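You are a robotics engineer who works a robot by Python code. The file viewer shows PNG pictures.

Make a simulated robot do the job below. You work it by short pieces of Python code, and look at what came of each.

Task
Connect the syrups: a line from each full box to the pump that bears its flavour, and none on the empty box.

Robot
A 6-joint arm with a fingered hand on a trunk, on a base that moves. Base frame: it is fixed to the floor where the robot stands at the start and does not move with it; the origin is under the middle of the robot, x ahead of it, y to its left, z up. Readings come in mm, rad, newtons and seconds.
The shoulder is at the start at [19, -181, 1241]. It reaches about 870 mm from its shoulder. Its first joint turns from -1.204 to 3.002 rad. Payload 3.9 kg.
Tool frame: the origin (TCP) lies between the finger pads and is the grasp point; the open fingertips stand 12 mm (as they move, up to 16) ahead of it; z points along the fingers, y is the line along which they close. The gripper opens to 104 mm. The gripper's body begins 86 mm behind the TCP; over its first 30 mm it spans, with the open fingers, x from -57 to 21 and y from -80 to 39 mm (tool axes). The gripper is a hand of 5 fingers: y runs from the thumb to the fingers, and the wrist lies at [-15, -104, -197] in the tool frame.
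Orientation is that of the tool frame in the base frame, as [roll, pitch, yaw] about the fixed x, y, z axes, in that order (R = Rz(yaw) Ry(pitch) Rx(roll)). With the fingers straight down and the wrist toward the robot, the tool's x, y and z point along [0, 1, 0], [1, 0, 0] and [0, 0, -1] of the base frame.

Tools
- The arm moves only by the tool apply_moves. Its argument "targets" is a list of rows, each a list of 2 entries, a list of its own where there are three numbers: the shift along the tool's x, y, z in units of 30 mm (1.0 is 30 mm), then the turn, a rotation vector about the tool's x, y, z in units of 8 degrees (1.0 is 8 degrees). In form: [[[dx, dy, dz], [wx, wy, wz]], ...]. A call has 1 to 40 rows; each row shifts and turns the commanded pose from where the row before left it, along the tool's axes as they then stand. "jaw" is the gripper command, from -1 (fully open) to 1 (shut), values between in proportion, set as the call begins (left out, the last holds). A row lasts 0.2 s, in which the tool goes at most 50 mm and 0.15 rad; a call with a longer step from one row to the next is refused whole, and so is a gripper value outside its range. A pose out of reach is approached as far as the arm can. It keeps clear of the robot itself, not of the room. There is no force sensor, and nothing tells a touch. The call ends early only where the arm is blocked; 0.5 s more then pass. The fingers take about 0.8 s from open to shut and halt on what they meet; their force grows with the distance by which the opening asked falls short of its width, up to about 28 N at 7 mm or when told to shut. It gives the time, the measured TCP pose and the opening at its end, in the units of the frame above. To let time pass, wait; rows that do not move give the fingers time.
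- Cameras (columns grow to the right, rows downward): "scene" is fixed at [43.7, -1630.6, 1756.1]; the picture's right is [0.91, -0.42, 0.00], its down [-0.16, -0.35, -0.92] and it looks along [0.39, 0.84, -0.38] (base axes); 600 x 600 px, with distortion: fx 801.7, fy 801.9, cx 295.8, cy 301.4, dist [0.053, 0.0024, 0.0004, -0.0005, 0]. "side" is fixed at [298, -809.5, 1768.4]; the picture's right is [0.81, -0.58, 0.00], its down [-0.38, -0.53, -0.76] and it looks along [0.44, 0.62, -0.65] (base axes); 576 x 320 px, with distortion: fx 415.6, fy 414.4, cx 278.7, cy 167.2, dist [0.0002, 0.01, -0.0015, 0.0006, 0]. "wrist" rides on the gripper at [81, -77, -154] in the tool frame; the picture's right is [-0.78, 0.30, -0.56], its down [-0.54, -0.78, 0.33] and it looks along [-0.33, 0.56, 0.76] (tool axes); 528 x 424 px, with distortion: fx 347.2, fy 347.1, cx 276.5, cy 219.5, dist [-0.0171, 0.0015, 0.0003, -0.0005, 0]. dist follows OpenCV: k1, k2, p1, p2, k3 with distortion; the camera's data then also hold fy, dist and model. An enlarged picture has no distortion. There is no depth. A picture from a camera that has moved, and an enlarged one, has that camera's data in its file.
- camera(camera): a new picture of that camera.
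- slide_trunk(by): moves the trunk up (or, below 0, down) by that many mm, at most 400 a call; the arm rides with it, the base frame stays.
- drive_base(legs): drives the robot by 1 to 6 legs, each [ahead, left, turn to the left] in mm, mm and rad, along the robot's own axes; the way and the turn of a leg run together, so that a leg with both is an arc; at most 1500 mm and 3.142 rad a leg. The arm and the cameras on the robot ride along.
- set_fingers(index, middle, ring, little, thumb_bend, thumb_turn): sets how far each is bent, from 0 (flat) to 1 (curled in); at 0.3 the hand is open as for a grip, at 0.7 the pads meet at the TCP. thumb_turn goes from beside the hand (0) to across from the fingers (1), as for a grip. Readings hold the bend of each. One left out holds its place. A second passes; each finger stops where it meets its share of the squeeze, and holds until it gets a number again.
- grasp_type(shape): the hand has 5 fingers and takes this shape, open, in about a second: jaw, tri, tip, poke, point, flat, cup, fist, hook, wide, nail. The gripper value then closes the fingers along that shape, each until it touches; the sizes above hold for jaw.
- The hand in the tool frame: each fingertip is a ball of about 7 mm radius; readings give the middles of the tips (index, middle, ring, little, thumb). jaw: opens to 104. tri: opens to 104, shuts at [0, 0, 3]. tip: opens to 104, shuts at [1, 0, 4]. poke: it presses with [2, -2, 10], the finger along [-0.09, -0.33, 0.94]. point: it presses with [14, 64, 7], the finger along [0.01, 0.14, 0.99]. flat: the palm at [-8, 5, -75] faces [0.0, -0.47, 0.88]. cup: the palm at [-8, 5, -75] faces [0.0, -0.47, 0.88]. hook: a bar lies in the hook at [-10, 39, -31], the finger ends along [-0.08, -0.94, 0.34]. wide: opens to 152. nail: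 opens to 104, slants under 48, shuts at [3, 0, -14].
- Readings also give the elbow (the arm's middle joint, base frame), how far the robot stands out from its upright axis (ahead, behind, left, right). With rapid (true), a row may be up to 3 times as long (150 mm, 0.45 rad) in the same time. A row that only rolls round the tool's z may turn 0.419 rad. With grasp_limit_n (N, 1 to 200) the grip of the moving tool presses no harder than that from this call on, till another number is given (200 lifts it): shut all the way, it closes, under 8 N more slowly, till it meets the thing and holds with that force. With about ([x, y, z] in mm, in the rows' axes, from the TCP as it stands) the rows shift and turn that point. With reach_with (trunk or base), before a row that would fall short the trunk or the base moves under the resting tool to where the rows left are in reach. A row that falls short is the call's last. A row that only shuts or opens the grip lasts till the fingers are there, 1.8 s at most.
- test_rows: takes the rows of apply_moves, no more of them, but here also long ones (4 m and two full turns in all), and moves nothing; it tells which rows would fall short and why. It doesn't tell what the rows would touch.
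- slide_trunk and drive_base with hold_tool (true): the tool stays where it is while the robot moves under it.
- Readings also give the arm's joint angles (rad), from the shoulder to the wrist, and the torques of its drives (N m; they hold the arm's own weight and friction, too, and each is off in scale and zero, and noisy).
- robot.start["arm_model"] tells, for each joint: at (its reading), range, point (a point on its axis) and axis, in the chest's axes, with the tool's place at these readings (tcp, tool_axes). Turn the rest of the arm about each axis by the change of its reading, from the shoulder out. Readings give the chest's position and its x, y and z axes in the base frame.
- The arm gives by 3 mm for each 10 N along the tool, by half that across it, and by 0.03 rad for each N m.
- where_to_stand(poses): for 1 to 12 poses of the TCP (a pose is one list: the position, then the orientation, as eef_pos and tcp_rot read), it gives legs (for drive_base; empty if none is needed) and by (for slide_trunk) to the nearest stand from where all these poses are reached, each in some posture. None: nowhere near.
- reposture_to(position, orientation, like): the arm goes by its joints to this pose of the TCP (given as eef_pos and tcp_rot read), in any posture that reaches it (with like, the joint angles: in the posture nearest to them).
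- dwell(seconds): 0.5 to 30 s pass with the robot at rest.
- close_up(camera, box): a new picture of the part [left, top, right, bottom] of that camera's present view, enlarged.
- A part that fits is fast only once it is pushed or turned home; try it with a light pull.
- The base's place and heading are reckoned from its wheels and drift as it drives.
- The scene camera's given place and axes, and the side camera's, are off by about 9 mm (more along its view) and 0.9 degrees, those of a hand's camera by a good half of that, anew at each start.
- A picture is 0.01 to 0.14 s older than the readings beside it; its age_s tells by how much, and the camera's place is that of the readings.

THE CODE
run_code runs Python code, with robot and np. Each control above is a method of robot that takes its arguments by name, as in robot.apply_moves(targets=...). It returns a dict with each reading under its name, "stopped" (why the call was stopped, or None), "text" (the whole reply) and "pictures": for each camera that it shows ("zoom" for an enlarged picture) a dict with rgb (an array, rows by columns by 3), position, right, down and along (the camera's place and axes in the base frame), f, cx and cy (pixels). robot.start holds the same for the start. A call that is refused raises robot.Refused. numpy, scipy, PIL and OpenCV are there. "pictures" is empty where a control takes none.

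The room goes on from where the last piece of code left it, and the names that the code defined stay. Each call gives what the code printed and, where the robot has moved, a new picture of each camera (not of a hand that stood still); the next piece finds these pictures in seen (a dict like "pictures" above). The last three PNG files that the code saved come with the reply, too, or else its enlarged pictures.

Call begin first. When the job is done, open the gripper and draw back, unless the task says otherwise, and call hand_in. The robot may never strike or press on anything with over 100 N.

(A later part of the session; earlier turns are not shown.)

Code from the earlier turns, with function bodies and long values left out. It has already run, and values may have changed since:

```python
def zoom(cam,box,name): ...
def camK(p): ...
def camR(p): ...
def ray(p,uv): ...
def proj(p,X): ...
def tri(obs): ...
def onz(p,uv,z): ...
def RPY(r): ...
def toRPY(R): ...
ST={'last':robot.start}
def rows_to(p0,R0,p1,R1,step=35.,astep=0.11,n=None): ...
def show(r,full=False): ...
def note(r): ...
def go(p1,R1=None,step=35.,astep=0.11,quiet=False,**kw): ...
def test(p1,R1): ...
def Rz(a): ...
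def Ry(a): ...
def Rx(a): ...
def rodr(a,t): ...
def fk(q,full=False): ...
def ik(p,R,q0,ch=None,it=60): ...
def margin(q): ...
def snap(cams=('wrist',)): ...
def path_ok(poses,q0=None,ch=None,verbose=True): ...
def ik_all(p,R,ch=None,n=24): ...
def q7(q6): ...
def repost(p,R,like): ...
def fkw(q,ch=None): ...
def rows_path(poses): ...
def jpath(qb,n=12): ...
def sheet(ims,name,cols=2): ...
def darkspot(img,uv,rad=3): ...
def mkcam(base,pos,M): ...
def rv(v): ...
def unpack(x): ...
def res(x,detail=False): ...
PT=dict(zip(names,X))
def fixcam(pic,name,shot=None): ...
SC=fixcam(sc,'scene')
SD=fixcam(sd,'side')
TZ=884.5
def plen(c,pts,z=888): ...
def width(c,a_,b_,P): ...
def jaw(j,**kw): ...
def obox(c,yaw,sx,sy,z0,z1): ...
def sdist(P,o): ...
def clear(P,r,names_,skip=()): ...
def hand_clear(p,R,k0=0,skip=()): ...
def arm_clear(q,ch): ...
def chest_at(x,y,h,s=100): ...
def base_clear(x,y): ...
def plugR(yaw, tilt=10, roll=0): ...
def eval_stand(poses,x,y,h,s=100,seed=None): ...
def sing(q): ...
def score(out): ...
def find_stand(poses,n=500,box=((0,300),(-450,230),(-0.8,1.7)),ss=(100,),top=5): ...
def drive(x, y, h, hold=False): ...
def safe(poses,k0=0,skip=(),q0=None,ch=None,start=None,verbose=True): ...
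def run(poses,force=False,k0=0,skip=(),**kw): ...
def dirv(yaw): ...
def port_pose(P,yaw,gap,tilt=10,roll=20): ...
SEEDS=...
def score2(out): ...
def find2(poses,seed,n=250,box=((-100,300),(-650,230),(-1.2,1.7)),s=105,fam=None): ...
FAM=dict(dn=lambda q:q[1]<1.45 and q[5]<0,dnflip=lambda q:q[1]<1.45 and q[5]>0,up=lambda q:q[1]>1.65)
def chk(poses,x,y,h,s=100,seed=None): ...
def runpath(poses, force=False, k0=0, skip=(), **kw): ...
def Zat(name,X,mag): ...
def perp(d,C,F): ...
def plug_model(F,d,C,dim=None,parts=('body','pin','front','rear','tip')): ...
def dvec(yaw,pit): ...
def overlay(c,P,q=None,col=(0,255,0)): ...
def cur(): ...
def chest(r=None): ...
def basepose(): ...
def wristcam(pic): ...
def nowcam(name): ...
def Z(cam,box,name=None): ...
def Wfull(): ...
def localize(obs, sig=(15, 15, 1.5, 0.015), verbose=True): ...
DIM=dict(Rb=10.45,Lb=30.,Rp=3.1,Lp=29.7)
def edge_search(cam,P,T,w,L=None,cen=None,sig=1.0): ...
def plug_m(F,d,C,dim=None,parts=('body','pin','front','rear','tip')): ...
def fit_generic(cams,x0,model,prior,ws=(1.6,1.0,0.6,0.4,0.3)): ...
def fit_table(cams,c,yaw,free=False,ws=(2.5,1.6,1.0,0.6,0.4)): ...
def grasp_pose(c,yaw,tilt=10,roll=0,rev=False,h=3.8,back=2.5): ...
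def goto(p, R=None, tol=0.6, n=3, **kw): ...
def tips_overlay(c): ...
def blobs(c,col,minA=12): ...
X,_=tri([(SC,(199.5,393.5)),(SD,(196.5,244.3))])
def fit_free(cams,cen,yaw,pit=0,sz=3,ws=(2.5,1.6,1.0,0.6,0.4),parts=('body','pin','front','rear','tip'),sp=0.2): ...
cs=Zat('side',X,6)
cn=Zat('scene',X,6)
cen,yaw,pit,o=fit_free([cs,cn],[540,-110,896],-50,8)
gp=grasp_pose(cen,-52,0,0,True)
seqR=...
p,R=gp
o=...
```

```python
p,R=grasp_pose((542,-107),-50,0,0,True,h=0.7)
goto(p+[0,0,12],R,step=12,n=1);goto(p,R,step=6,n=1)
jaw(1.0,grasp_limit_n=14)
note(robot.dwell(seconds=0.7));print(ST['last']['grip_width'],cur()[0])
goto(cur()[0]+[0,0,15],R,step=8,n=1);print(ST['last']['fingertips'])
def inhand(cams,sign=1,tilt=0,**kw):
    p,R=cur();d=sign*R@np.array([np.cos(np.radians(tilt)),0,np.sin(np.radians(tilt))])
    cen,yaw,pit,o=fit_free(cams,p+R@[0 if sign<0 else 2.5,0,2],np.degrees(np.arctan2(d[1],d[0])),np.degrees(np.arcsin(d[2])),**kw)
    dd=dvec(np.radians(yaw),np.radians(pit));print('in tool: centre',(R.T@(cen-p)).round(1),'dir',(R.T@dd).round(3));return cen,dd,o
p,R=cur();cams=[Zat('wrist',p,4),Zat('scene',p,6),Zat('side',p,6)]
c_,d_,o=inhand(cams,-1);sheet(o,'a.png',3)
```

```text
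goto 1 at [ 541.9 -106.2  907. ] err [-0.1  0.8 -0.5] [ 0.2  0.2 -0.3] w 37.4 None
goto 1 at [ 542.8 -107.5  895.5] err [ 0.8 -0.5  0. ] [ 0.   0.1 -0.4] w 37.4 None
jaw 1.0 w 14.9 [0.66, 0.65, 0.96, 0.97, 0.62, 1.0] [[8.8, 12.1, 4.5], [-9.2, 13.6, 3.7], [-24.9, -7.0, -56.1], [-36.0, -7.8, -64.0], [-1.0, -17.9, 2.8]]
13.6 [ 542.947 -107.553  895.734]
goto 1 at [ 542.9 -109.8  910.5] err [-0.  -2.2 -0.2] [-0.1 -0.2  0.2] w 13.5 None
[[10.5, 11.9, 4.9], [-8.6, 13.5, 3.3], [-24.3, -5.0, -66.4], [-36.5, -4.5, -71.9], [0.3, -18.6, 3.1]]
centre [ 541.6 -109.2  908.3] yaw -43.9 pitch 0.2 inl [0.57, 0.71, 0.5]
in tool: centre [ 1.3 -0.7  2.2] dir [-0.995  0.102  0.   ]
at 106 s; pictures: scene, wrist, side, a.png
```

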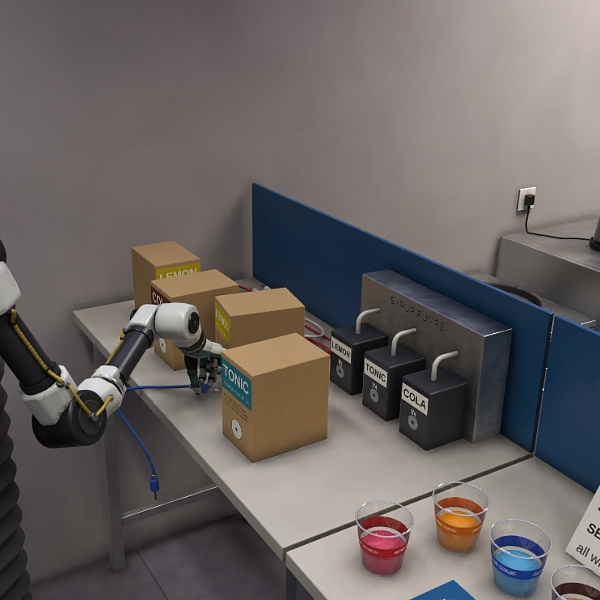

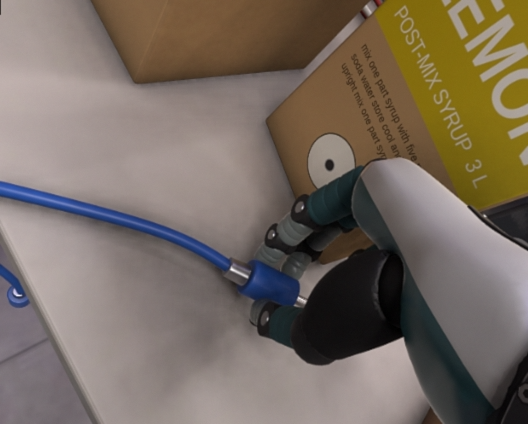

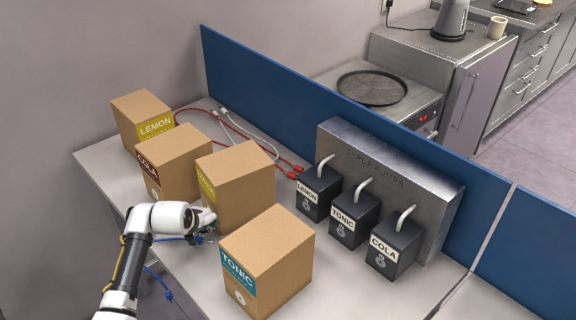

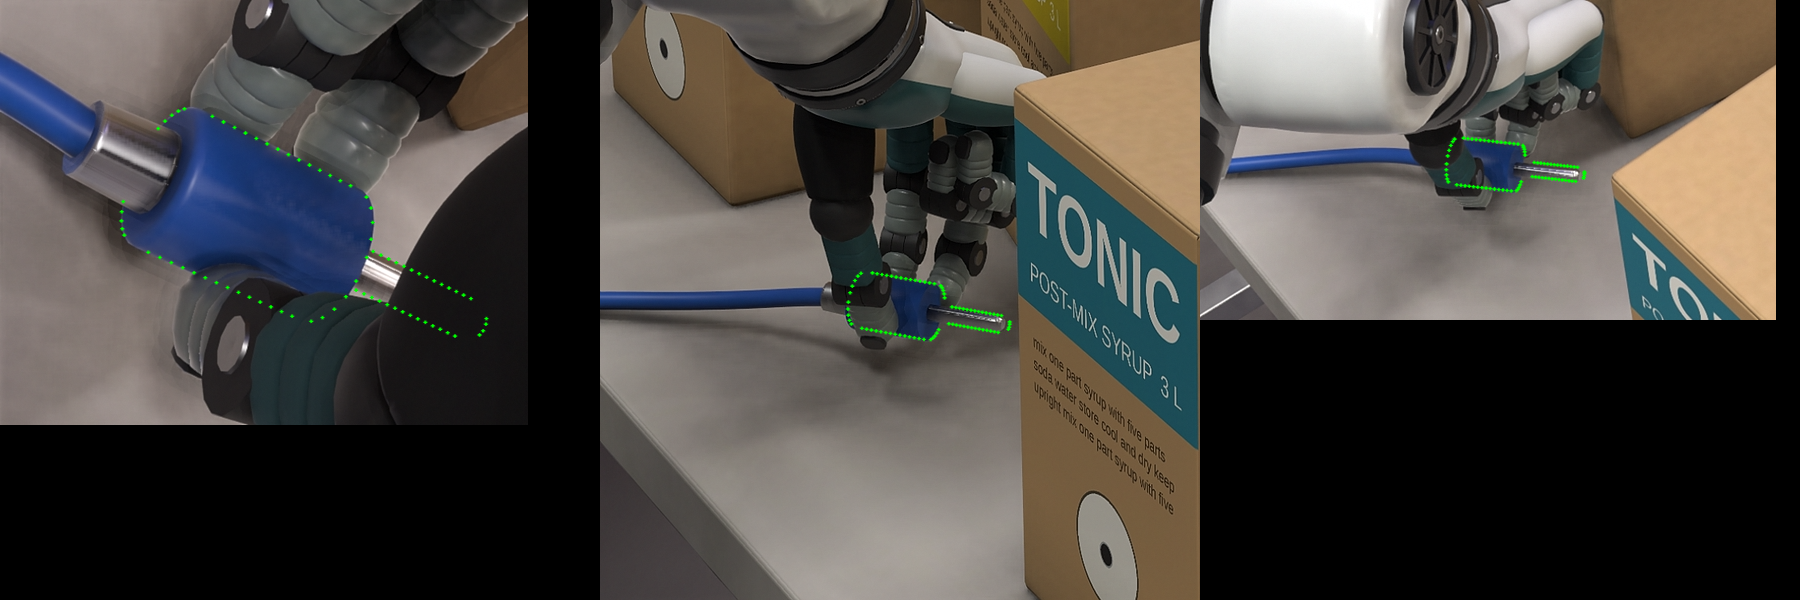

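```python
pth=[(np.array([535,-150,925.]),plugR(150,0,15)),(np.array([560,-190,945.]),plugR(175,0,26)),(np.array([690,-193,965.]),plugR(180,0,28))]
if run(pth,k0=3,step=20,astep=0.08):
    p,R=cur();cams=[Zat('wrist',p,4),Zat('side',p,6)]
    c_,d_,o=inhand(cams[:1],-1);sheet(o,'a.png',1);print(ST['last']['fingertips'])
```

```text
[ 535. -150.  925.] err 0.0 marg 0.46 sing 111 [ 0.28  0.46  1.65  0.55 -1.55 -0.2 ] (15.2, 'pipR', 'lemon') (88.3, 'fore', 'tonic')
[ 560. -190.  945.] err 0.0 marg 0.22 sing 97 [ 0.45  0.49  1.47  0.6  -1.79 -0.7 ] (14.0, 'palm2', 'lemon') (70.3, 'fore', 'tonic')
[ 690. -193.  965.] err 20.9 marg 0.23 sing 15 [ 1.09  0.44  0.43  0.34 -1.51 -1.21] (3.4, 'mcpI', 'lemon') (62.8, 'fore', 'tonic')
NOT RUN
at 106 s; pictures: none, as the robot has not moved
```

```python
pth=[(np.array([535,-150,925.]),plugR(150,0,15)),(np.array([560,-190,960.]),plugR(170,0,22)),(np.array([640,-200,1020.]),plugR(170,0,15)),(np.array([720,-200,1080.]),plugR(165,0,5))]
if run(pth,k0=3,step=20,astep=0.08):
    p,R=cur();cams=[Zat('wrist',p,4),Zat('scene',p,6),Zat('side',p,6)]
    c_,d_,o=inhand(cams,-1);sheet(o,'a.png',3);print(ST['last']['fingertips'])
```

```text
[ 535. -150.  925.] err 0.0 marg 0.46 sing 111 [ 0.28  0.46  1.65  0.55 -1.55 -0.2 ] (15.2, 'pipR', 'lemon') (88.3, 'fore', 'tonic')
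[ 560. -190.  960.] err 0.0 marg 0.26 sing 96 [ 0.41  0.55  1.55  0.7  -1.75 -0.57] (18.0, 'palm2', 'lemon') (71.8, 'fore', 'tonic')
[ 640. -200. 1020.] err 0.0 marg 0.27 sing 77 [ 0.66  0.66  1.27  0.83 -1.7  -0.72] (18.0, 'mcpI', 'lemon') (71.1, 'fore', 'tonic')
[ 720. -200. 1080.] err 0.0 marg 0.32 sing 39 [ 1.05  0.67  0.77  0.8  -1.58 -0.92] (13.4, 'thumb', 'tonic') (79.3, 'el', 'tonic')
t 110.4 pos [ 527.3 -157.3  924.7] rot [-2.881 -0.003  2.588] w 13.4 stop None
   err [-0.573  2.949  0.434] [0.146 0.114 0.145]
t 111.9 pos [ 552.2 -202.   959.2] rot [-2.758 -0.002  2.935] w 13.4 stop None
   err [ 0.768 -0.917 -0.066] [0.041 0.109 0.027]
t 113.4 pos [ 631.7 -213.4 1019.4] rot [-2.877 -0.001  2.935] w 13.4 stop None
   err [0.596 0.274 0.134] [-0.148  0.084  0.027]
t 115.6 pos [ 709.8 -216.4 1079.5] rot [-3.054  0.006  2.849] w 13.4 stop None
   err [-1.247 -0.184  0.234] [-0.107 -0.327  0.1  ]
centre [ 717.8 -200.5 1077.3] yaw -8.3 pitch -1.6 inl [0.57, 0.57, 0.44]
in tool: centre [ 0.9 -0.3  2.9] dir [-0.993  0.117  0.025]
[[9.5, 11.7, 4.9], [-9.0, 14.6, 3.7], [-25.5, -4.4, -65.3], [-36.5, -4.5, -71.9], [0.3, -18.6, 3.1]]
at 116 s; pictures: scene, wrist, side, a.png
```

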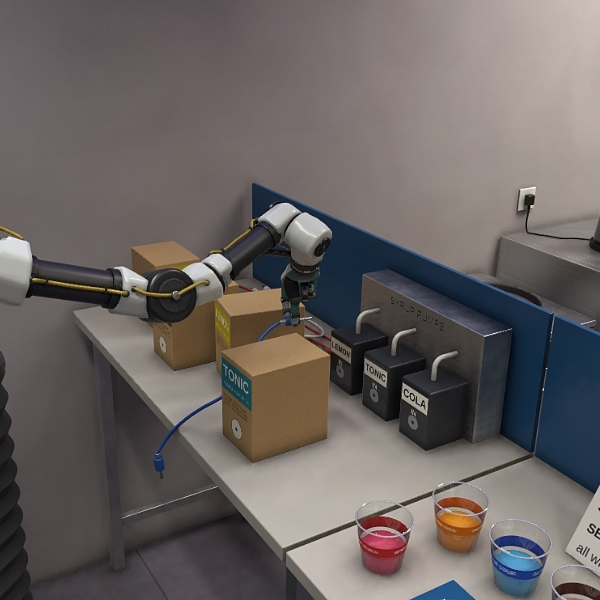

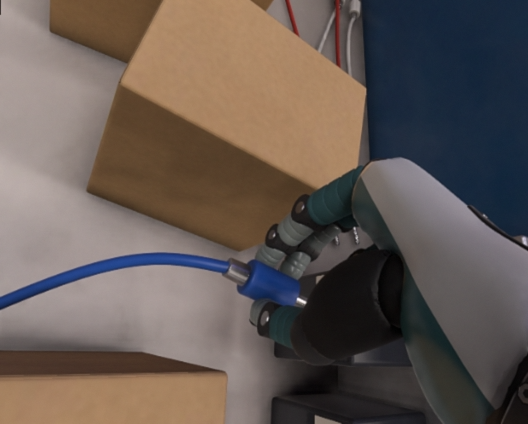

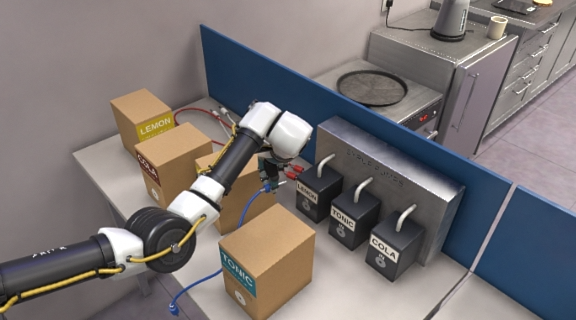

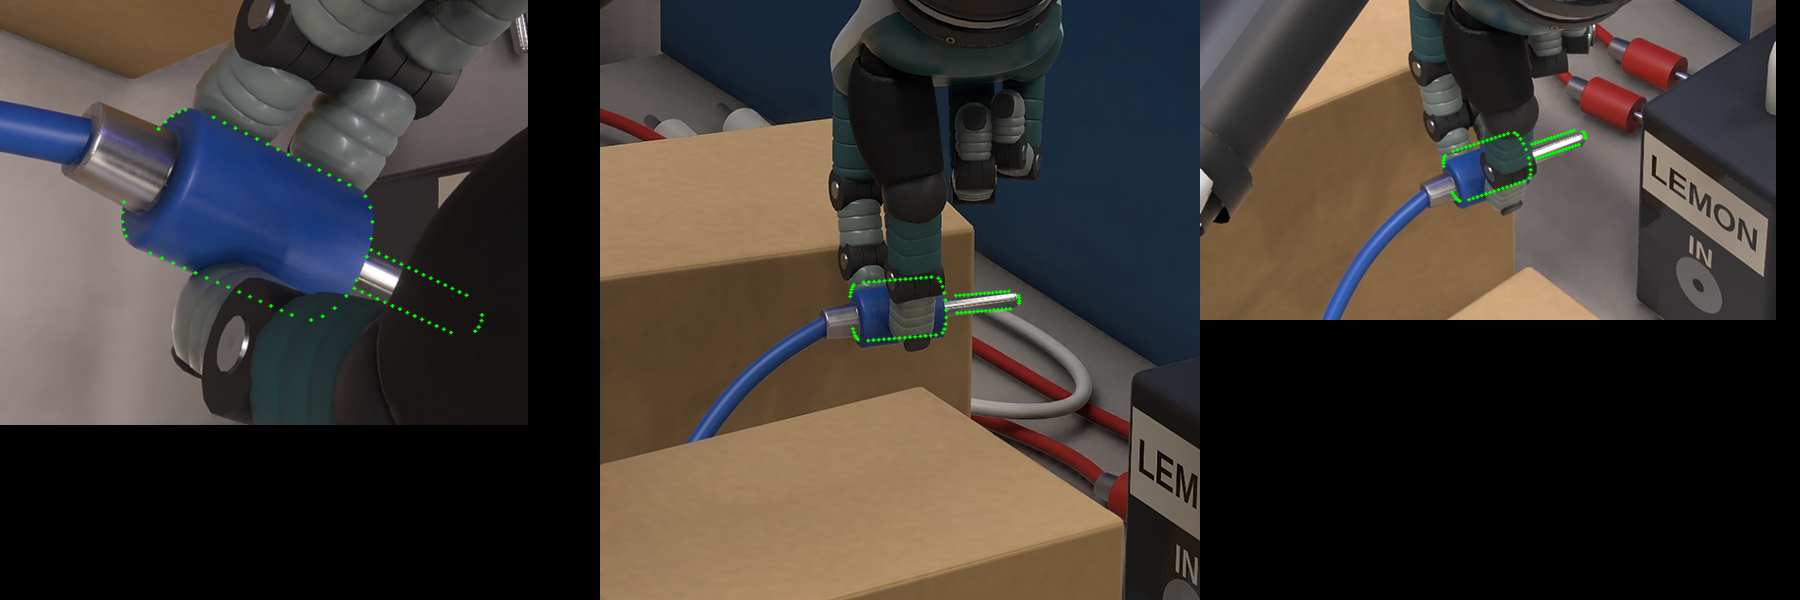

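```python
pth=[(np.array([750,-190,1200.]),plugR(150,0,-10)),(np.array([740,-190,1330.]),plugR(130,0,-28))]
if run(pth,k0=3,step=15,astep=0.08):
    note(robot.dwell(seconds=1.5))
    p,R=cur();cams=[Zat('wrist',p,4)]
    c_,d_,o=inhand(cams,-1);print(ST['last']['fingertips'])
```

```text
[ 750. -190. 1200.] err 0.0 marg 0.42 sing 47 [ 1.04  0.78  1.06  0.93 -1.5  -0.55] (40.6, 'thumb', 'tonic') (121.5, 'el', 'tonic')
[ 740. -190. 1330.] err 0.0 marg 0.54 sing 64 [ 0.87  0.91  1.55  0.83 -1.3   0.05] (151.3, 'thumb', 'tonic') (153.3, 'up', 'tonic')
t 120.3 pos [ 739.5 -207.  1199.7] rot [2.969 0.001 2.585] w 13.4 stop None
   err [-1.869  0.177  0.434] [-0.125  0.006 -0.027]
t 122.8 pos [ 732.3 -208.6 1328.4] rot [ 2.651 -0.005  2.233] w 13.3 stop None
   err [ 0.987 -1.656 -0.866] [ 0.29   0.1   -0.195]
centre [ 739.9 -190.5 1326.9] yaw -46.3 pitch 4.4 inl [0.5]
in tool: centre [ 1.3 -0.9  1.9] dir [-0.994  0.098 -0.041]
[[9.5, 11.7, 4.9], [-9.0, 14.6, 3.7], [-25.5, -4.4, -65.3], [-36.5, -4.5, -71.9], [0.3, -18.6, 3.1]]
at 124 s; pictures: scene, wrist, side, 187_zoom.png
```

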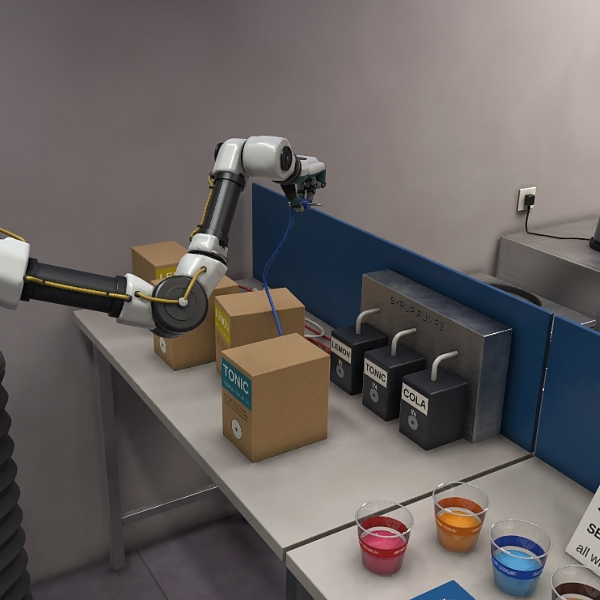

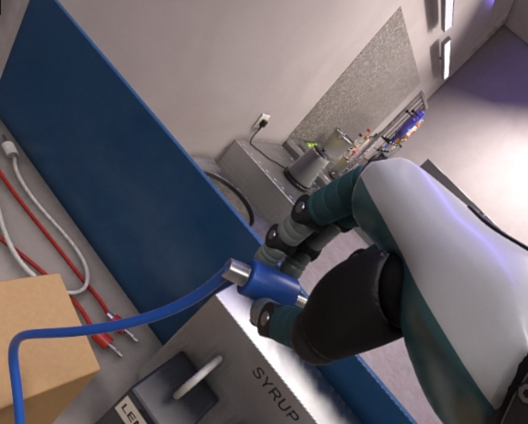

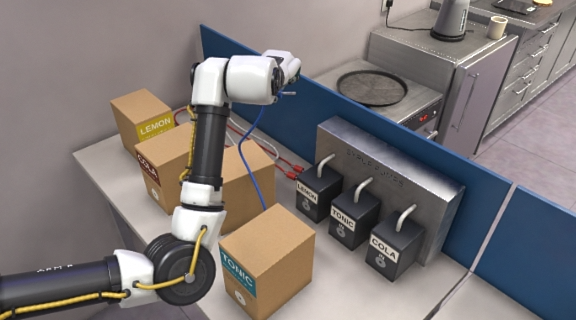

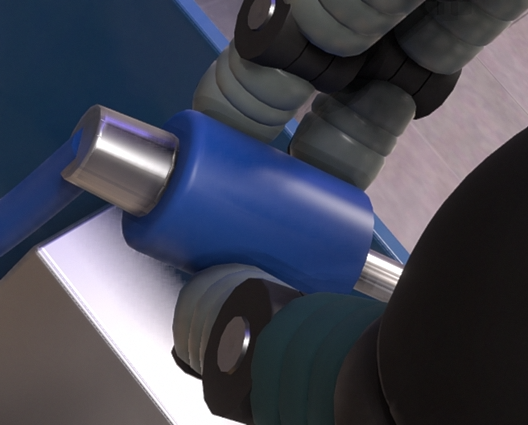

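```python
TOP=1070.
def top_pose(c,yaw,tilt=10,roll=0,rev=False,h=0.8,back=2.5):
    p,R=grasp_pose(c,yaw,tilt,roll,rev,h,back);return p+[0,0,TOP-TZ],R
safe([(np.array([570,-120,1345.]),plugR(135,0,-30)),(np.array([620,-170,1230.]),plugR(150,0,-15)),(np.array([670,-280,1120.]),plugR(170,0,-5)),top_pose((680,-300),-10,0,0,True,h=3)])
for c,yaw in [((680,-300),-10),((680,-300),10),((720,-75),0),((720,-75),20)]:
    pr=top_pose(c,yaw,0,0,True);pf=top_pose(c,yaw,10,0)
    print(c,yaw);find2([pr],SEEDS['dn'],fam=FAM['dn'],s=100,n=120);find2([(pf[0]+[0,0,50],pf[1]),pf],SEEDS['dn'],fam=FAM['dn'],s=100,n=160)
```

```text
[ 570. -120. 1345.] err 0.0 marg 0.32 sing 39 [ 0.65  0.94  2.19  0.77 -1.46  0.5 ] (249.3, 'tt', 'tonic') (154.9, 'up', 'tonic')
[ 620. -170. 1230.] err 0.0 marg 0.34 sing 19 [ 0.39  1.24  1.89  1.31 -1.14  0.09] (158.0, 'ti', 'lemon') (172.6, 'up', 'tonic')
[ 670. -280. 1120.] err 0.0 marg 0.57 sing 29 [ 0.5   1.15  1.32  1.57 -1.43 -0.78] (38.5, 'tt', 'tonic') (164.0, 'el', 'tonic')
[ 680. -300. 1083.] err 0.0 marg 0.50 sing 49 [ 0.55  1.06  1.21  1.42 -1.51 -0.86] (3.3, 'ti', 'tonic') (137.9, 'el', 'tonic')
(680, -300) -10
   [  1.31 201.19 -49.55   0.2  100.  ]
       [ 0.32  0.96  1.9   1.57 -1.62 -0.75] (108.2, 'el', 'tonic') 66
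   [  1.21  59.25 162.51  -0.04 100.  ]
       [ 1.14  0.17  0.69 -0.57 -1.64  1.52] (152.3, 'fore', 'lemon') 64
       [ 1.08  0.17  0.65 -0.57 -1.56  1.58] (114.9, 'fore', 'lemon') 60
(680, -300) 10
   [   1.38   87.99 -328.04    0.75  100.  ]
       [ 0.38  0.95  1.76  1.48 -1.58 -0.7 ] (133.9, 'el', 'tonic') 69
   [  1.53  44.78 137.4   -0.07 100.  ]
       [ 1.07  0.13  0.87 -0.48 -1.55  1.2 ] (158.9, 'fore', 'lemon') 83
       [ 1.    0.13  0.84 -0.48 -1.46  1.25] (121.8, 'fore', 'lemon') 80
(720, -75) 0
   [   1.41   49.76 -162.06    0.86  100.  ]
       [ 0.57  0.85  1.47  1.25 -1.58 -0.68] (57.1, 'up', 'tonic') 75
   [  0.87  25.61 103.02   0.11 100.  ]
       [ 1.23 -0.14  0.52 -0.72 -1.71  1.75] (132.9, 'el', 'cola') 49
       [ 1.17 -0.14  0.46 -0.72 -1.63  1.82] (109.0, 'el', 'cola') 44
(720, -75) 20
   [  1.24 169.16 -51.75   0.67 100.  ]
       [ 0.33  1.    1.84  1.63 -1.63 -0.85] (49.7, 'up', 'tonic') 65
   [   1.01  -18.93 -106.03    0.51  100.  ]
       [ 1.2  -0.01  0.58 -0.67 -1.7   1.68] (154.3, 'el', 'cola') 55
       [ 1.14 -0.01  0.53 -0.67 -1.62  1.75] (116.8, 'fore', 'cola') 50
at 124 s; pictures: none, as the robot has not moved
```

```python
if run([(np.array([610,-165,1350.]),plugR(128,0,-28))],k0=3,step=12,astep=0.08):
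    note(robot.dwell(seconds=3))
    sheet([Zat('scene',[570,-150,980],3)['rgb'],Zat('side',[570,-150,980],2.5)['rgb']],'a.png',2)
```

```text
[ 610. -165. 1350.] err 0.0 marg 0.41 sing 27 [ 0.6   1.13  2.11  0.83 -1.37  0.58] (254.4, 'thumb', 'tonic') (160.2, 'up', 'tonic')
t 131.3 pos [ 603.7 -177.3 1349.2] rot [2.653 0.007 2.203] w 13.3 stop None
   err [ 1.437  0.445 -0.066] [-0.319 -0.243  0.086]
at 134 s; pictures: scene, wrist, side, a.png
```

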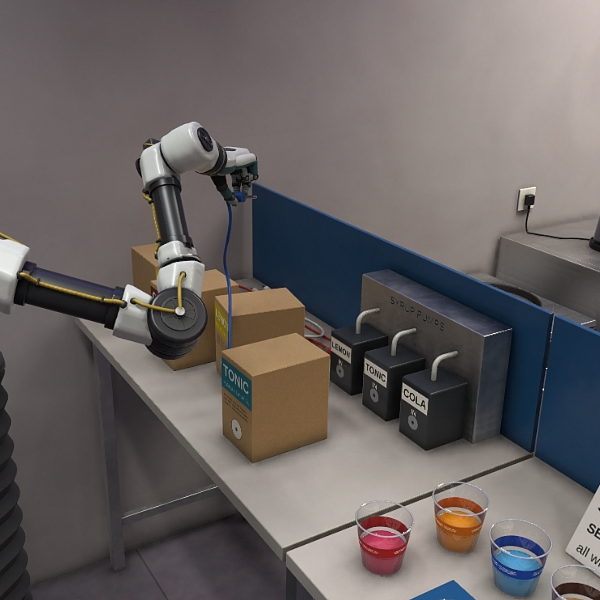

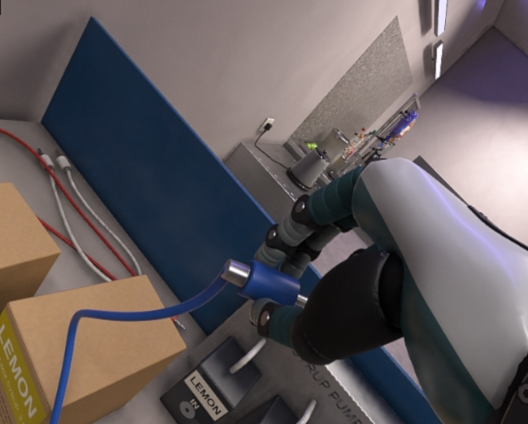

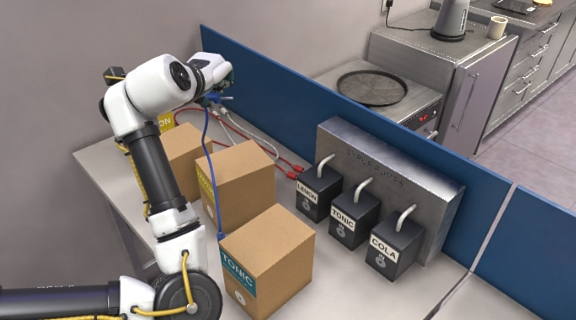

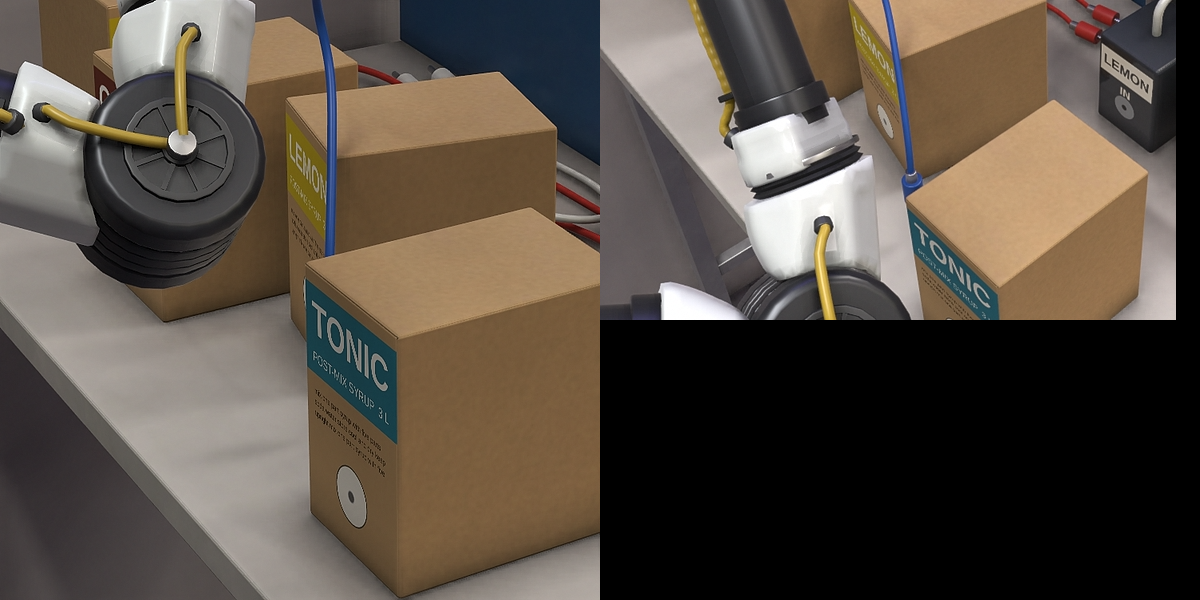

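```python
goto(cur()[0]+[0,0,20],n=1)
drive(-60,-310,basepose()[2],hold=True)
if run([(np.array([540,-125,1368.]),plugR(128,0,-32))],k0=3,step=8,astep=0.08):
    note(robot.dwell(seconds=3))
    sheet([Zat('scene',[540,-120,950],4)['rgb'],Zat('side',[540,-120,950],3)['rgb']],'a.png',2)
```

```text
goto 1 at [ 611.4 -165.7 1370.7] err [ 0.4 -0.6  0.9] [0. 0. 0.] w 13.3 None
t 138.8 pos [ 604.8 -175.2 1369.5] rot [2.654 0.007 2.205] w 13.3 stop None
  base [ -59.738 -308.462    0.796]
[ 540. -125. 1368.] err 0.0 marg 0.20 sing 85 [ 0.94  0.22  2.07  0.1  -1.81  0.13] (299.2, 'thumb', 'lemon') (152.8, 'up', 'tonic')
t 142.0 pos [ 533.  -137.1 1368.4] rot [2.581 0.004 2.201] w 13.3 stop None
   err [-0.533 -1.676  1.134] [-0.107 -0.235 -0.028]
at 145 s; pictures: scene, wrist, side, a.png
```

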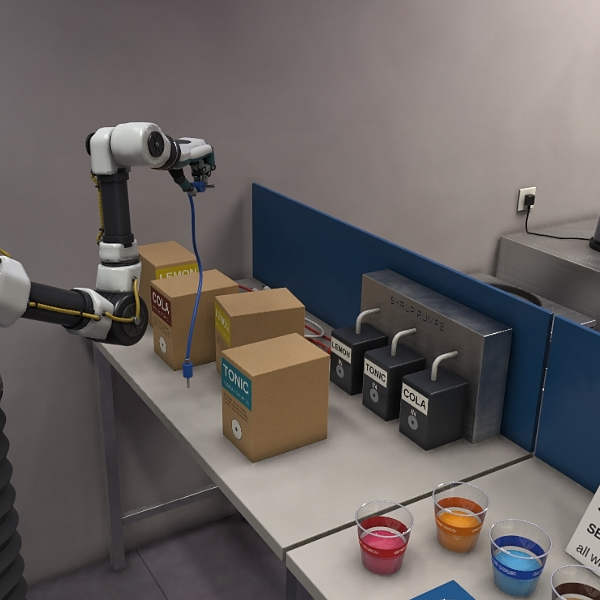

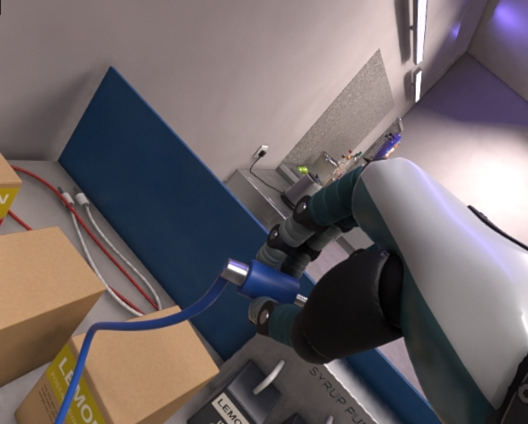

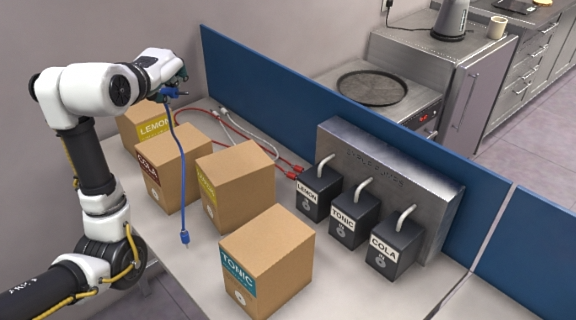

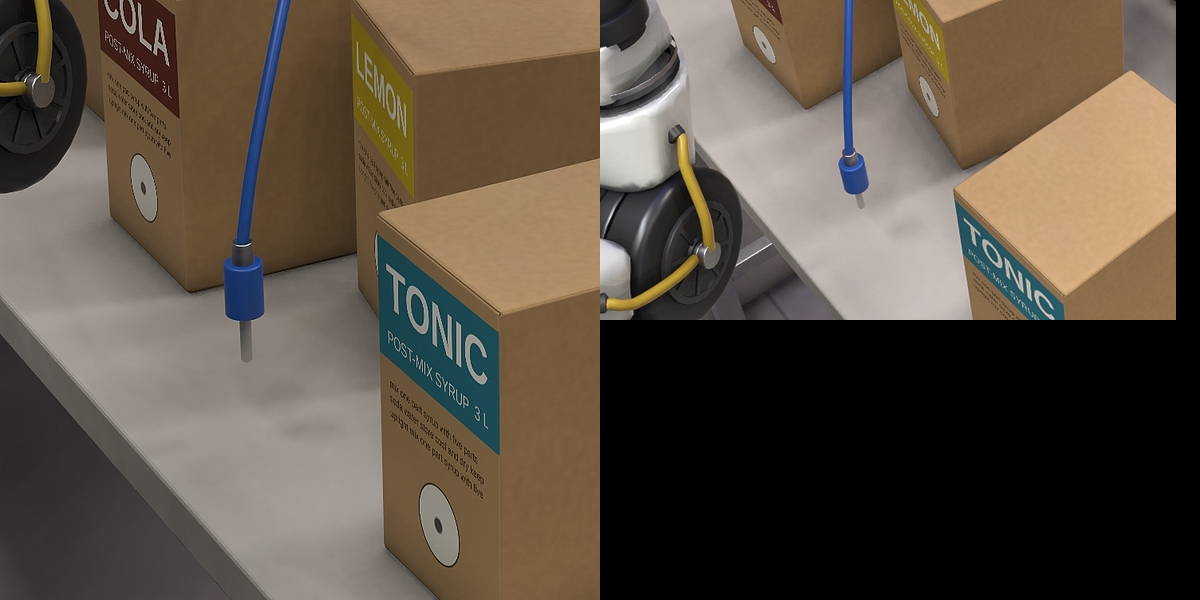

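```python
print(tri([(SC,(187,385)),(SD,(187,248))]))
pth=[(np.array([548,-130,1325.]),plugR(128,0,-28)),(np.array([620,-200,1265.]),plugR(140,0,-20)),(np.array([680,-280,1180.]),plugR(160,0,-10))]
if run(pth,k0=3,step=8,astep=0.08):
    sheet([Zat('scene',[540,-120,950],4)['rgb'],Zat('side',[540,-120,950],3)['rgb']],'a.png',2)
```

```text
(array([ 499.89 , -142.773,  939.903]), array([0.618, 0.618]))
[ 548. -130. 1325.] err 0.0 marg 0.21 sing 83 [ 0.84  0.28  2.07  0.16 -1.78  0.17] (265.3, 'thumb', 'lemon') (162.2, 'up', 'tonic')
[ 620. -200. 1265.] err 0.0 marg 0.26 sing 68 [ 0.65  0.85  1.89  0.86 -1.43  0.19] (193.6, 'thumb', 'tonic') (147.9, 'up', 'tonic')
[ 680. -280. 1180.] err 0.0 marg 0.53 sing 64 [ 0.74  0.95  1.37  1.27 -1.47 -0.5 ] (113.1, 'thumb', 'tonic') (167.0, 'el', 'tonic')
t 146.5 pos [ 541.4 -141.  1323.7] rot [ 2.652 -0.008  2.204] w 12.9 stop None
   err [-0.011 -0.301 -0.566] [0.393 0.242 0.144]
t 150.2 pos [ 610.7 -213.2 1264.7] rot [2.797 0.005 2.405] w 13.0 stop None
   err [-0.399 -0.209  0.434] [-0.381 -0.054 -0.34 ]
t 154.2 pos [ 667.8 -295.4 1179. ] rot [ 2.963 -0.001  2.763] w 12.9 stop None
   err [-0.656 -0.508 -0.266] [ 0.238 -0.025  0.172]
at 154 s; pictures: scene, wrist, side, a.png
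```

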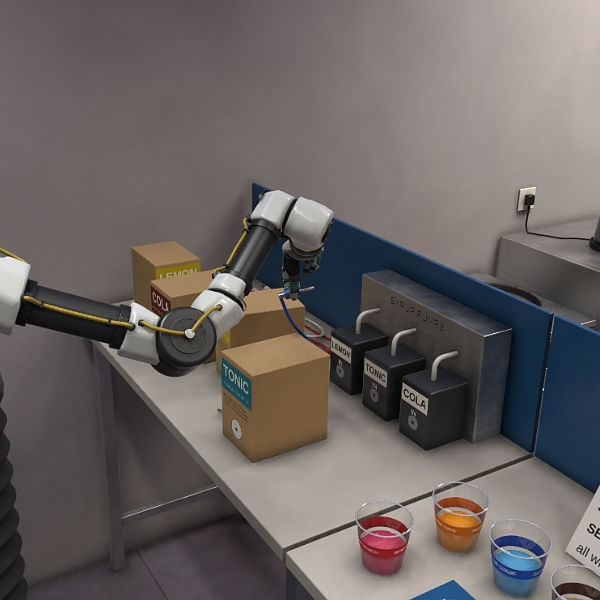

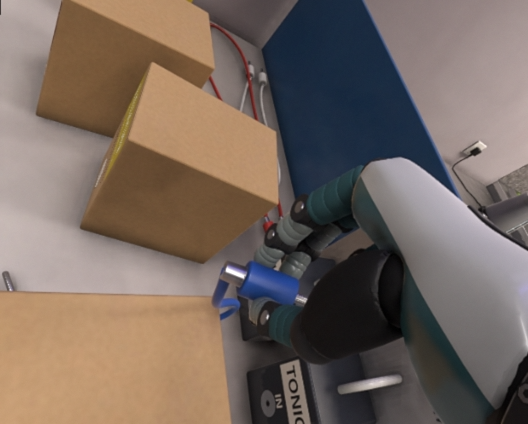

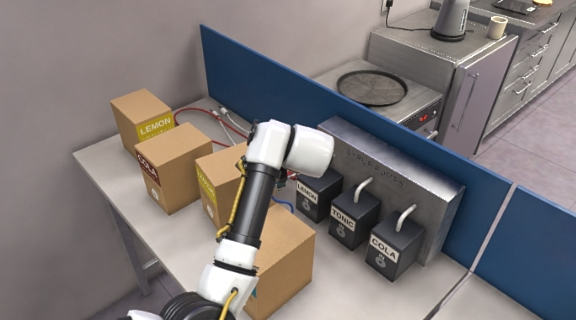

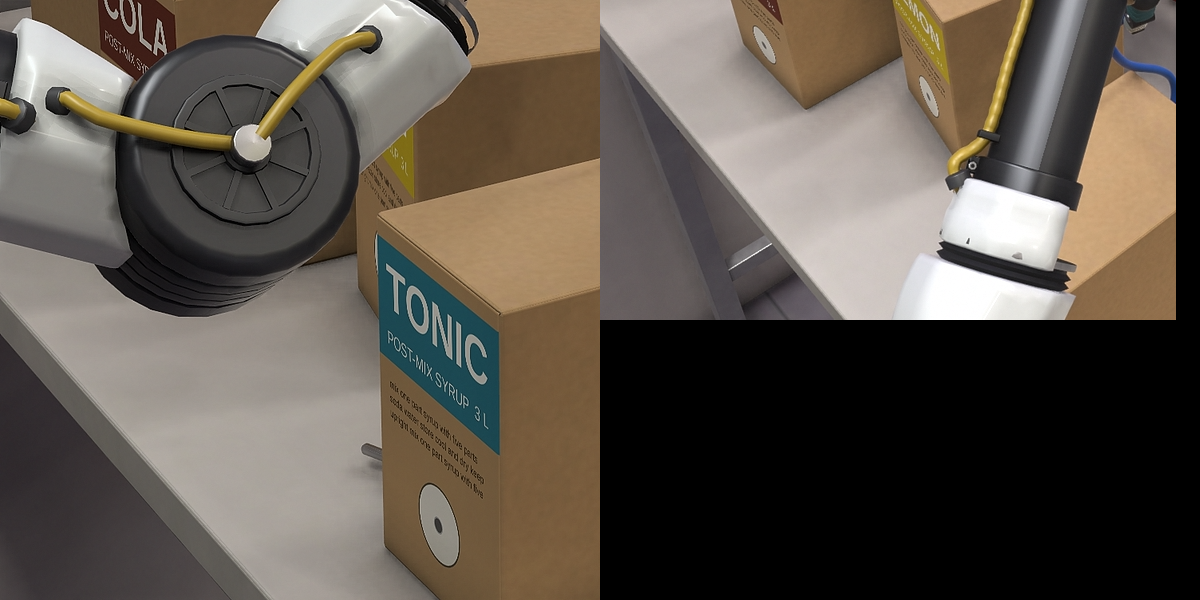

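```python
cf=Wfull()
localize([(cf,darkspot(cf['rgb'],(268,403),2),PT['pT']),(cf,(81,229),PT['LbFR']),(cf,(151,62),np.array([618,6,1069.5])),(cf,(219,296),PT['TtBL'])])
p,R=top_pose((650,-335),-25,0,0,True)
if run([(p+[0,0,25],R)],k0=3,step=8,astep=0.08):
    sheet([Zat('scene',p,4)['rgb'],Zat('side',p,3)['rgb']],'a.png',2)
```

```text
loc shift [-3.7 -2.6 -1.4] yaw -0.96 res mm [-0.4  0.1  0.8 -2.2 -1.1  1.2  0.5  1.3]
[ 650. -335. 1106.] err 0.0 marg 0.55 sing 55 [ 0.44  1.07  1.5   1.3  -1.38 -0.39] (46.1, 'thumb', 'tonic') (168.6, 'el', 'tonic')
t 157.1 pos [ 640.8 -348.5 1108.5] rot [ 3.14  -0.001  2.686] w 13.4 stop None
   err [-0.463 -1.603  1.685] [ 0.107  0.013 -0.197]
at 157 s; pictures: scene, wrist, side, a.png
```

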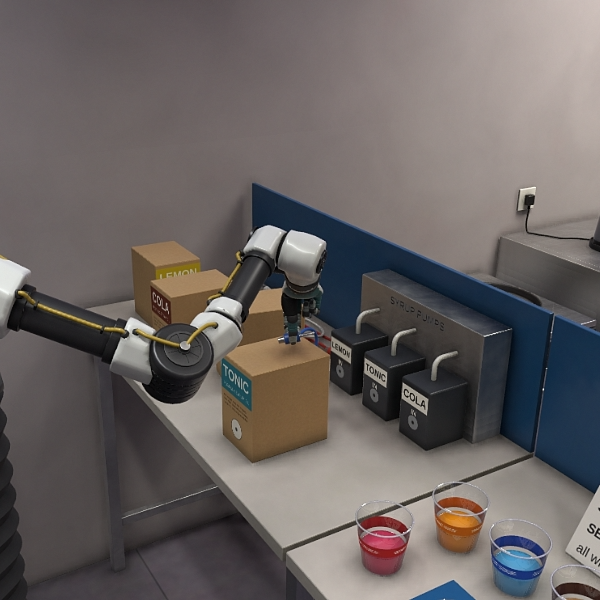

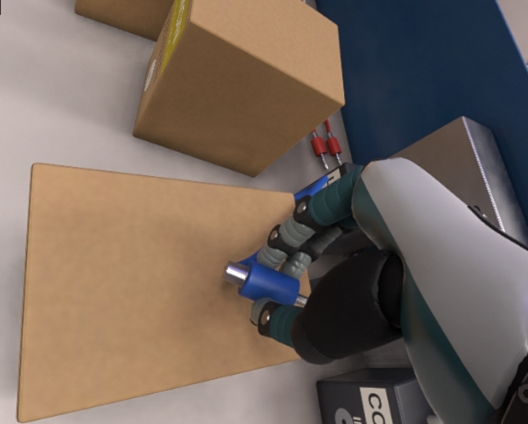

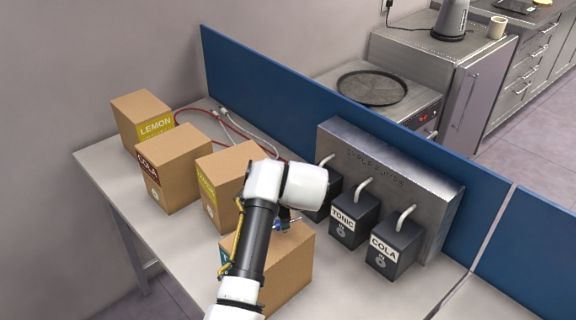

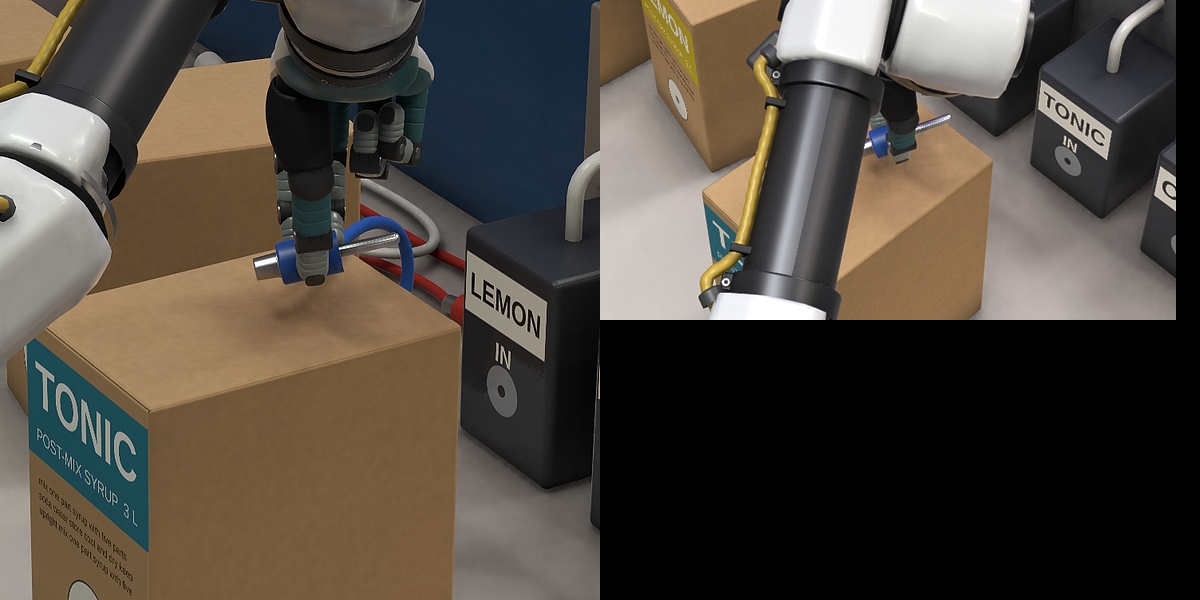

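```python
p,R=cur();sheet([Zat('wrist',p,3)['rgb'],Zat('scene',p,6)['rgb']],'a.png',2)
```

```text
at 158 s; pictures: a.png
```

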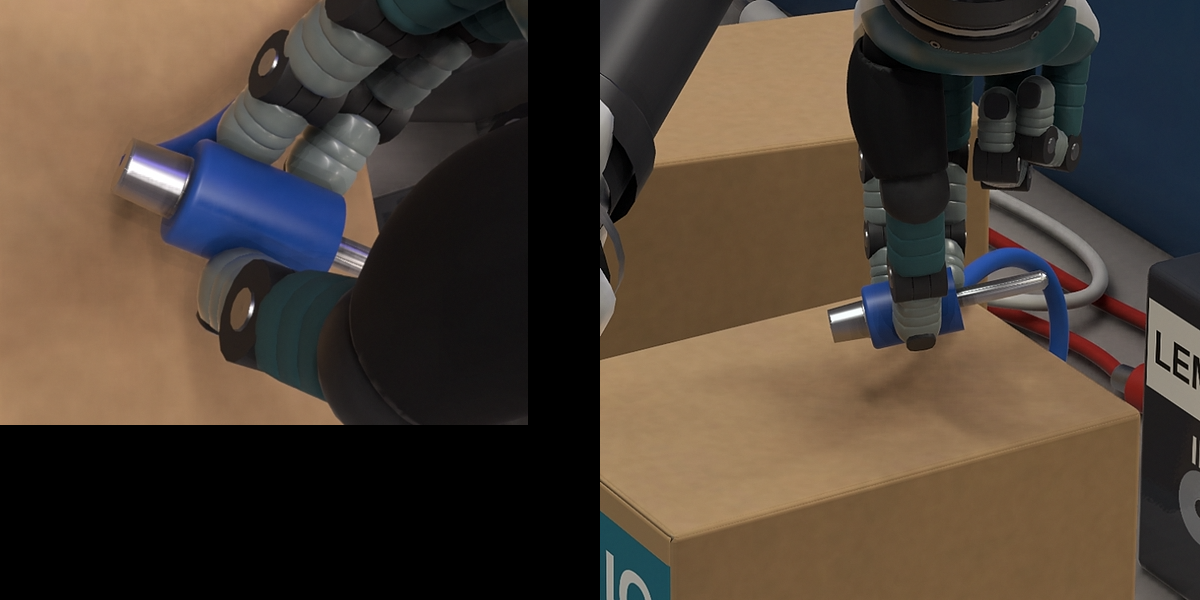

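```python
p,R=cur()
safe([(np.array([630,-325,1120.]),plugR(100,0,0)),(np.array([620,-320,1115.]),plugR(50,0,0)),(np.array([620,-320,1110.]),plugR(25,0,0)),top_pose((620,-320),205,0,0,True)],k0=3)
pf=top_pose((620,-320),205,10,0)
chk([pf],*basepose(),seed=q7([0.4,1,1.5,1.4,-1.4,-0.8]))
pf=top_pose((620,-320),190,10,0)
chk([pf],*basepose(),seed=q7([0.4,1,1.5,1.4,-1.4,-0.8]))
```

```text
[ 630. -325. 1120.] err 0.0 marg 0.39 sing 44 [ 0.36  0.89  1.83  0.53 -1.62  0.7 ] (48.5, 'thumb', 'tonic') (153.1, 'el', 'tonic')
[ 620. -320. 1115.] err 0.0 marg 0.00 sing 61 [ 0.64  0.46  1.56 -0.26 -2.01  1.09] (55.0, 'thumb', 'tonic') (112.0, 'el', 'tonic')
[ 620. -320. 1110.] err 40.9 marg 0.00 sing 108 [ 0.78  0.39  1.31 -0.44 -2.01  1.4 ] (50.0, 'thumb', 'tonic') (102.0, 'el', 'tonic')
[ 620. -320. 1081.] err 32.8 marg 0.00 sing 110 [ 0.73  0.38  1.3  -0.41 -2.01  1.45] (21.1, 'thumb', 'tonic') (95.9, 'fore', 'tonic')
stand -63.8533621647564 -298.5791752523438 0.7788143205441547 base clear 345
  no
stand -63.8533621647564 -298.5791752523438 0.7788143205441547 base clear 345
    [ 0.89  0.8   0.95  1.22 -1.92 -1.11] (126.5, 'el', 'tonic') 45 0.08
at 158 s; pictures: none, as the robot has not moved
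```

```python
for yaw in (180,195):
    pr=top_pose((625,-320),yaw,0,-6,True);pf=top_pose((625,-320),yaw,10,0)
    mid=(pr[0]+[0,0,40],plugR(yaw-90,0,-10))
    print(yaw);rs=find2([pr,mid,(pf[0]+[0,0,40],pf[1]),pf],SEEDS['dn'],fam=FAM['dn'],s=108,n=400,box=((-100,280),(-600,200),(-0.8,1.2)))
```

```text
180
   [   0.37  -12.77 -306.02    0.28  108.  ]
       [ 1.26 -0.26  0.22 -0.74 -1.86  2.03] (117.5, 'fore', 'lemon') 19
       [ 0.66 -0.22  1.62 -0.42 -1.47  0.2 ] (157.7, 'fore', 'tonic') 140
       [ 1.22  0.13  0.73  0.76 -1.89 -1.08] (166.1, 'el', 'tonic') 41
       [ 1.18  0.13  0.66  0.74 -1.82 -1.15] (148.7, 'el', 'tonic') 34
195
   [   0.45  -37.78 -487.6     0.79  108.  ]
       [ 1.24  0.01  0.27 -0.67 -1.87  2.  ] (132.0, 'fore', 'lemon') 22
       [ 0.62  0.17  1.66 -0.21 -1.54  0.4 ] (152.3, 'fore', 'tonic') 132
       [ 1.22  0.41  0.66  0.85 -1.86 -1.11] (171.4, 'el', 'tonic') 30
       [ 1.2   0.41  0.58  0.83 -1.78 -1.18] (154.9, 'el', 'tonic') 22
at 158 s; pictures: none, as the robot has not moved
```

```python
for c,yaw in [((535,-140),180),((535,-160),180),((540,-150),170),((535,-150),190)]:
    pr=grasp_pose(c,yaw,0,6,True,h=1.5);pf=grasp_pose(c,yaw,10,6,h=1.5)
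    print(c,yaw,hand_clear(*pr,3,('table',)),hand_clear(*pf,3,('table',)))
    chk([(pr[0]+[0,0,100],pr[1]),pr],*basepose(),seed=q7([0.7,0.2,1,-0.4,-1.6,2]));chk([pf],*basepose(),seed=q7([0.4,0.5,1.5,0.8,-1.4,-0.8]))
```

```text
(535, -140) 180 (-25.3, 'cam', 'lemon') (-8.1, 'wrist', 'tonic')
stand -63.8533621647564 -298.5791752523438 0.7788143205441547 base clear 345
  no
stand -63.8533621647564 -298.5791752523438 0.7788143205441547 base clear 345
    [ 0.64  0.34  1.06  0.8  -1.52 -0.87] (39.5, 'fore', 'tonic') 75 0.49
(535, -160) 180 (-25.3, 'cam', 'lemon') (-22.9, 'wrist', 'tonic')
stand -63.8533621647564 -298.5791752523438 0.7788143205441547 base clear 345
  no
stand -63.8533621647564 -298.5791752523438 0.7788143205441547 base clear 345
    [ 0.59  0.38  1.12  0.85 -1.53 -0.86] (25.4, 'fore', 'tonic') 80 0.48
(540, -150) 170 (-25.3, 'cam', 'lemon') (-20.6, 'wrist', 'tonic')
stand -63.8533621647564 -298.5791752523438 0.7788143205441547 base clear 345
  no
stand -63.8533621647564 -298.5791752523438 0.7788143205441547 base clear 345
    [ 0.56  0.37  1.17  0.8  -1.45 -0.68] (28.5, 'fore', 'tonic') 87 0.56
(535, -150) 190 (-18.1, 'cam', 'lemon') (-9.3, 'wrist', 'tonic')
stand -63.8533621647564 -298.5791752523438 0.7788143205441547 base clear 345
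  no
stand -63.8533621647564 -298.5791752523438 0.7788143205441547 base clear 345
    [ 0.71  0.35  0.95  0.82 -1.59 -1.06] (35.3, 'fore', 'tonic') 63 0.42
at 158 s; pictures: none, as the robot has not moved
```

```python
pth=[(np.array([640,-260,1200.]),plugR(135,0,-15)),(np.array([600,-200,1370.]),plugR(140,0,-30)),(np.array([570,-200,1370.]),plugR(165,-20,-25))]
safe(pth+[(np.array([570,-200,1320.]),plugR(175,-15,-20)),(np.array([640,-130,1240.]),plugR(180,-10,-10)),(np.array([700,-65,1120.]),plugR(180,0,0)),top_pose((700,-60),0,0,0,True)],k0=3)
print(plugR(165,-20,-25)@[-1,0,0])
```

```text
[ 640. -260. 1200.] err 0.0 marg 0.66 sing 47 [ 0.43  1.05  1.85  0.95 -1.24  0.25] (58.0, 'thumb', 'tonic') (186.1, 'fore', 'tonic')
[ 600. -200. 1370.] err 0.0 marg 0.53 sing 49 [ 0.84  0.86  1.95  0.89 -1.48  0.24] (142.7, 'thumb', 'tonic') (175.5, 'up', 'tonic')
[ 570. -200. 1370.] err 0.0 marg 0.49 sing 56 [ 0.84  0.91  2.03  1.05 -1.51 -0.1 ] (290.4, 'thumb', 'tonic') (177.2, 'up', 'tonic')
[ 570. -200. 1320.] err 0.0 marg 0.52 sing 56 [ 0.78  0.98  1.91  1.32 -1.47 -0.29] (245.9, 'thumb', 'tonic') (193.4, 'up', 'tonic')
[ 640. -130. 1240.] err 0.0 marg 0.29 sing 69 [ 1.08  0.52  1.3   0.93 -1.72 -0.74] (179.9, 'thumb', 'lemon') (156.7, 'up', 'tonic')
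[ 700.  -65. 1120.] err 61.9 marg 0.30 sing 10 [ 1.37  0.31  0.43  0.6  -1.52 -1.09] (60.0, 'thumb', 'lemon') (168.5, 'up', 'tonic')
[ 700.  -60. 1081.] err 66.0 marg 0.40 sing 12 [ 1.31  0.31  0.43  0.62 -1.47 -1.11] (21.1, 'thumb', 'lemon') (170.7, 'el', 'tonic')
[ 0.87  -0.383  0.31 ]
at 158 s; pictures: none, as the robot has not moved
```

```python
full=[cur()]+pth+[(np.array([570,-200,1320.]),plugR(175,-15,-20)),(np.array([640,-130,1240.]),plugR(180,-10,-10)),(np.array([700,-65,1120.]),plugR(180,0,0)),top_pose((700,-60),0,0,0,True)]
rs=find2(full,SEEDS['dn'],fam=FAM['dn'],s=100,n=300,box=((-80,150),(-400,0),(0.2,1.2)))
```

```text
[   0.48   19.34 -195.47    0.54  100.  ]
       [ 0.34  1.1   1.73  1.42 -1.38 -0.4 ] (180.8, 'fore', 'tonic') 54
       [ 0.28  1.16  2.09  1.11 -1.14  0.28] (209.2, 'el', 'tonic') 34
       [ 0.75  0.96  2.2   1.13 -1.42  0.35] (179.1, 'up', 'tonic') 45
       [ 0.75  1.06  2.25  1.32 -1.38 -0.  ] (208.2, 'up', 'tonic') 38
       [ 0.69  1.09  2.13  1.56 -1.36 -0.24] (215.4, 'up', 'tonic') 46
       [ 0.92  0.45  1.69  1.08 -1.86 -0.6 ] (105.1, 'up', 'tonic') 105
       [ 1.15  0.19  0.89  0.68 -1.72 -0.98] (139.9, 'up', 'tonic') 59
       [ 1.11  0.18  0.83  0.67 -1.64 -1.02] (126.0, 'el', 'tonic') 55
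at 158 s; pictures: none, as the robot has not moved
```

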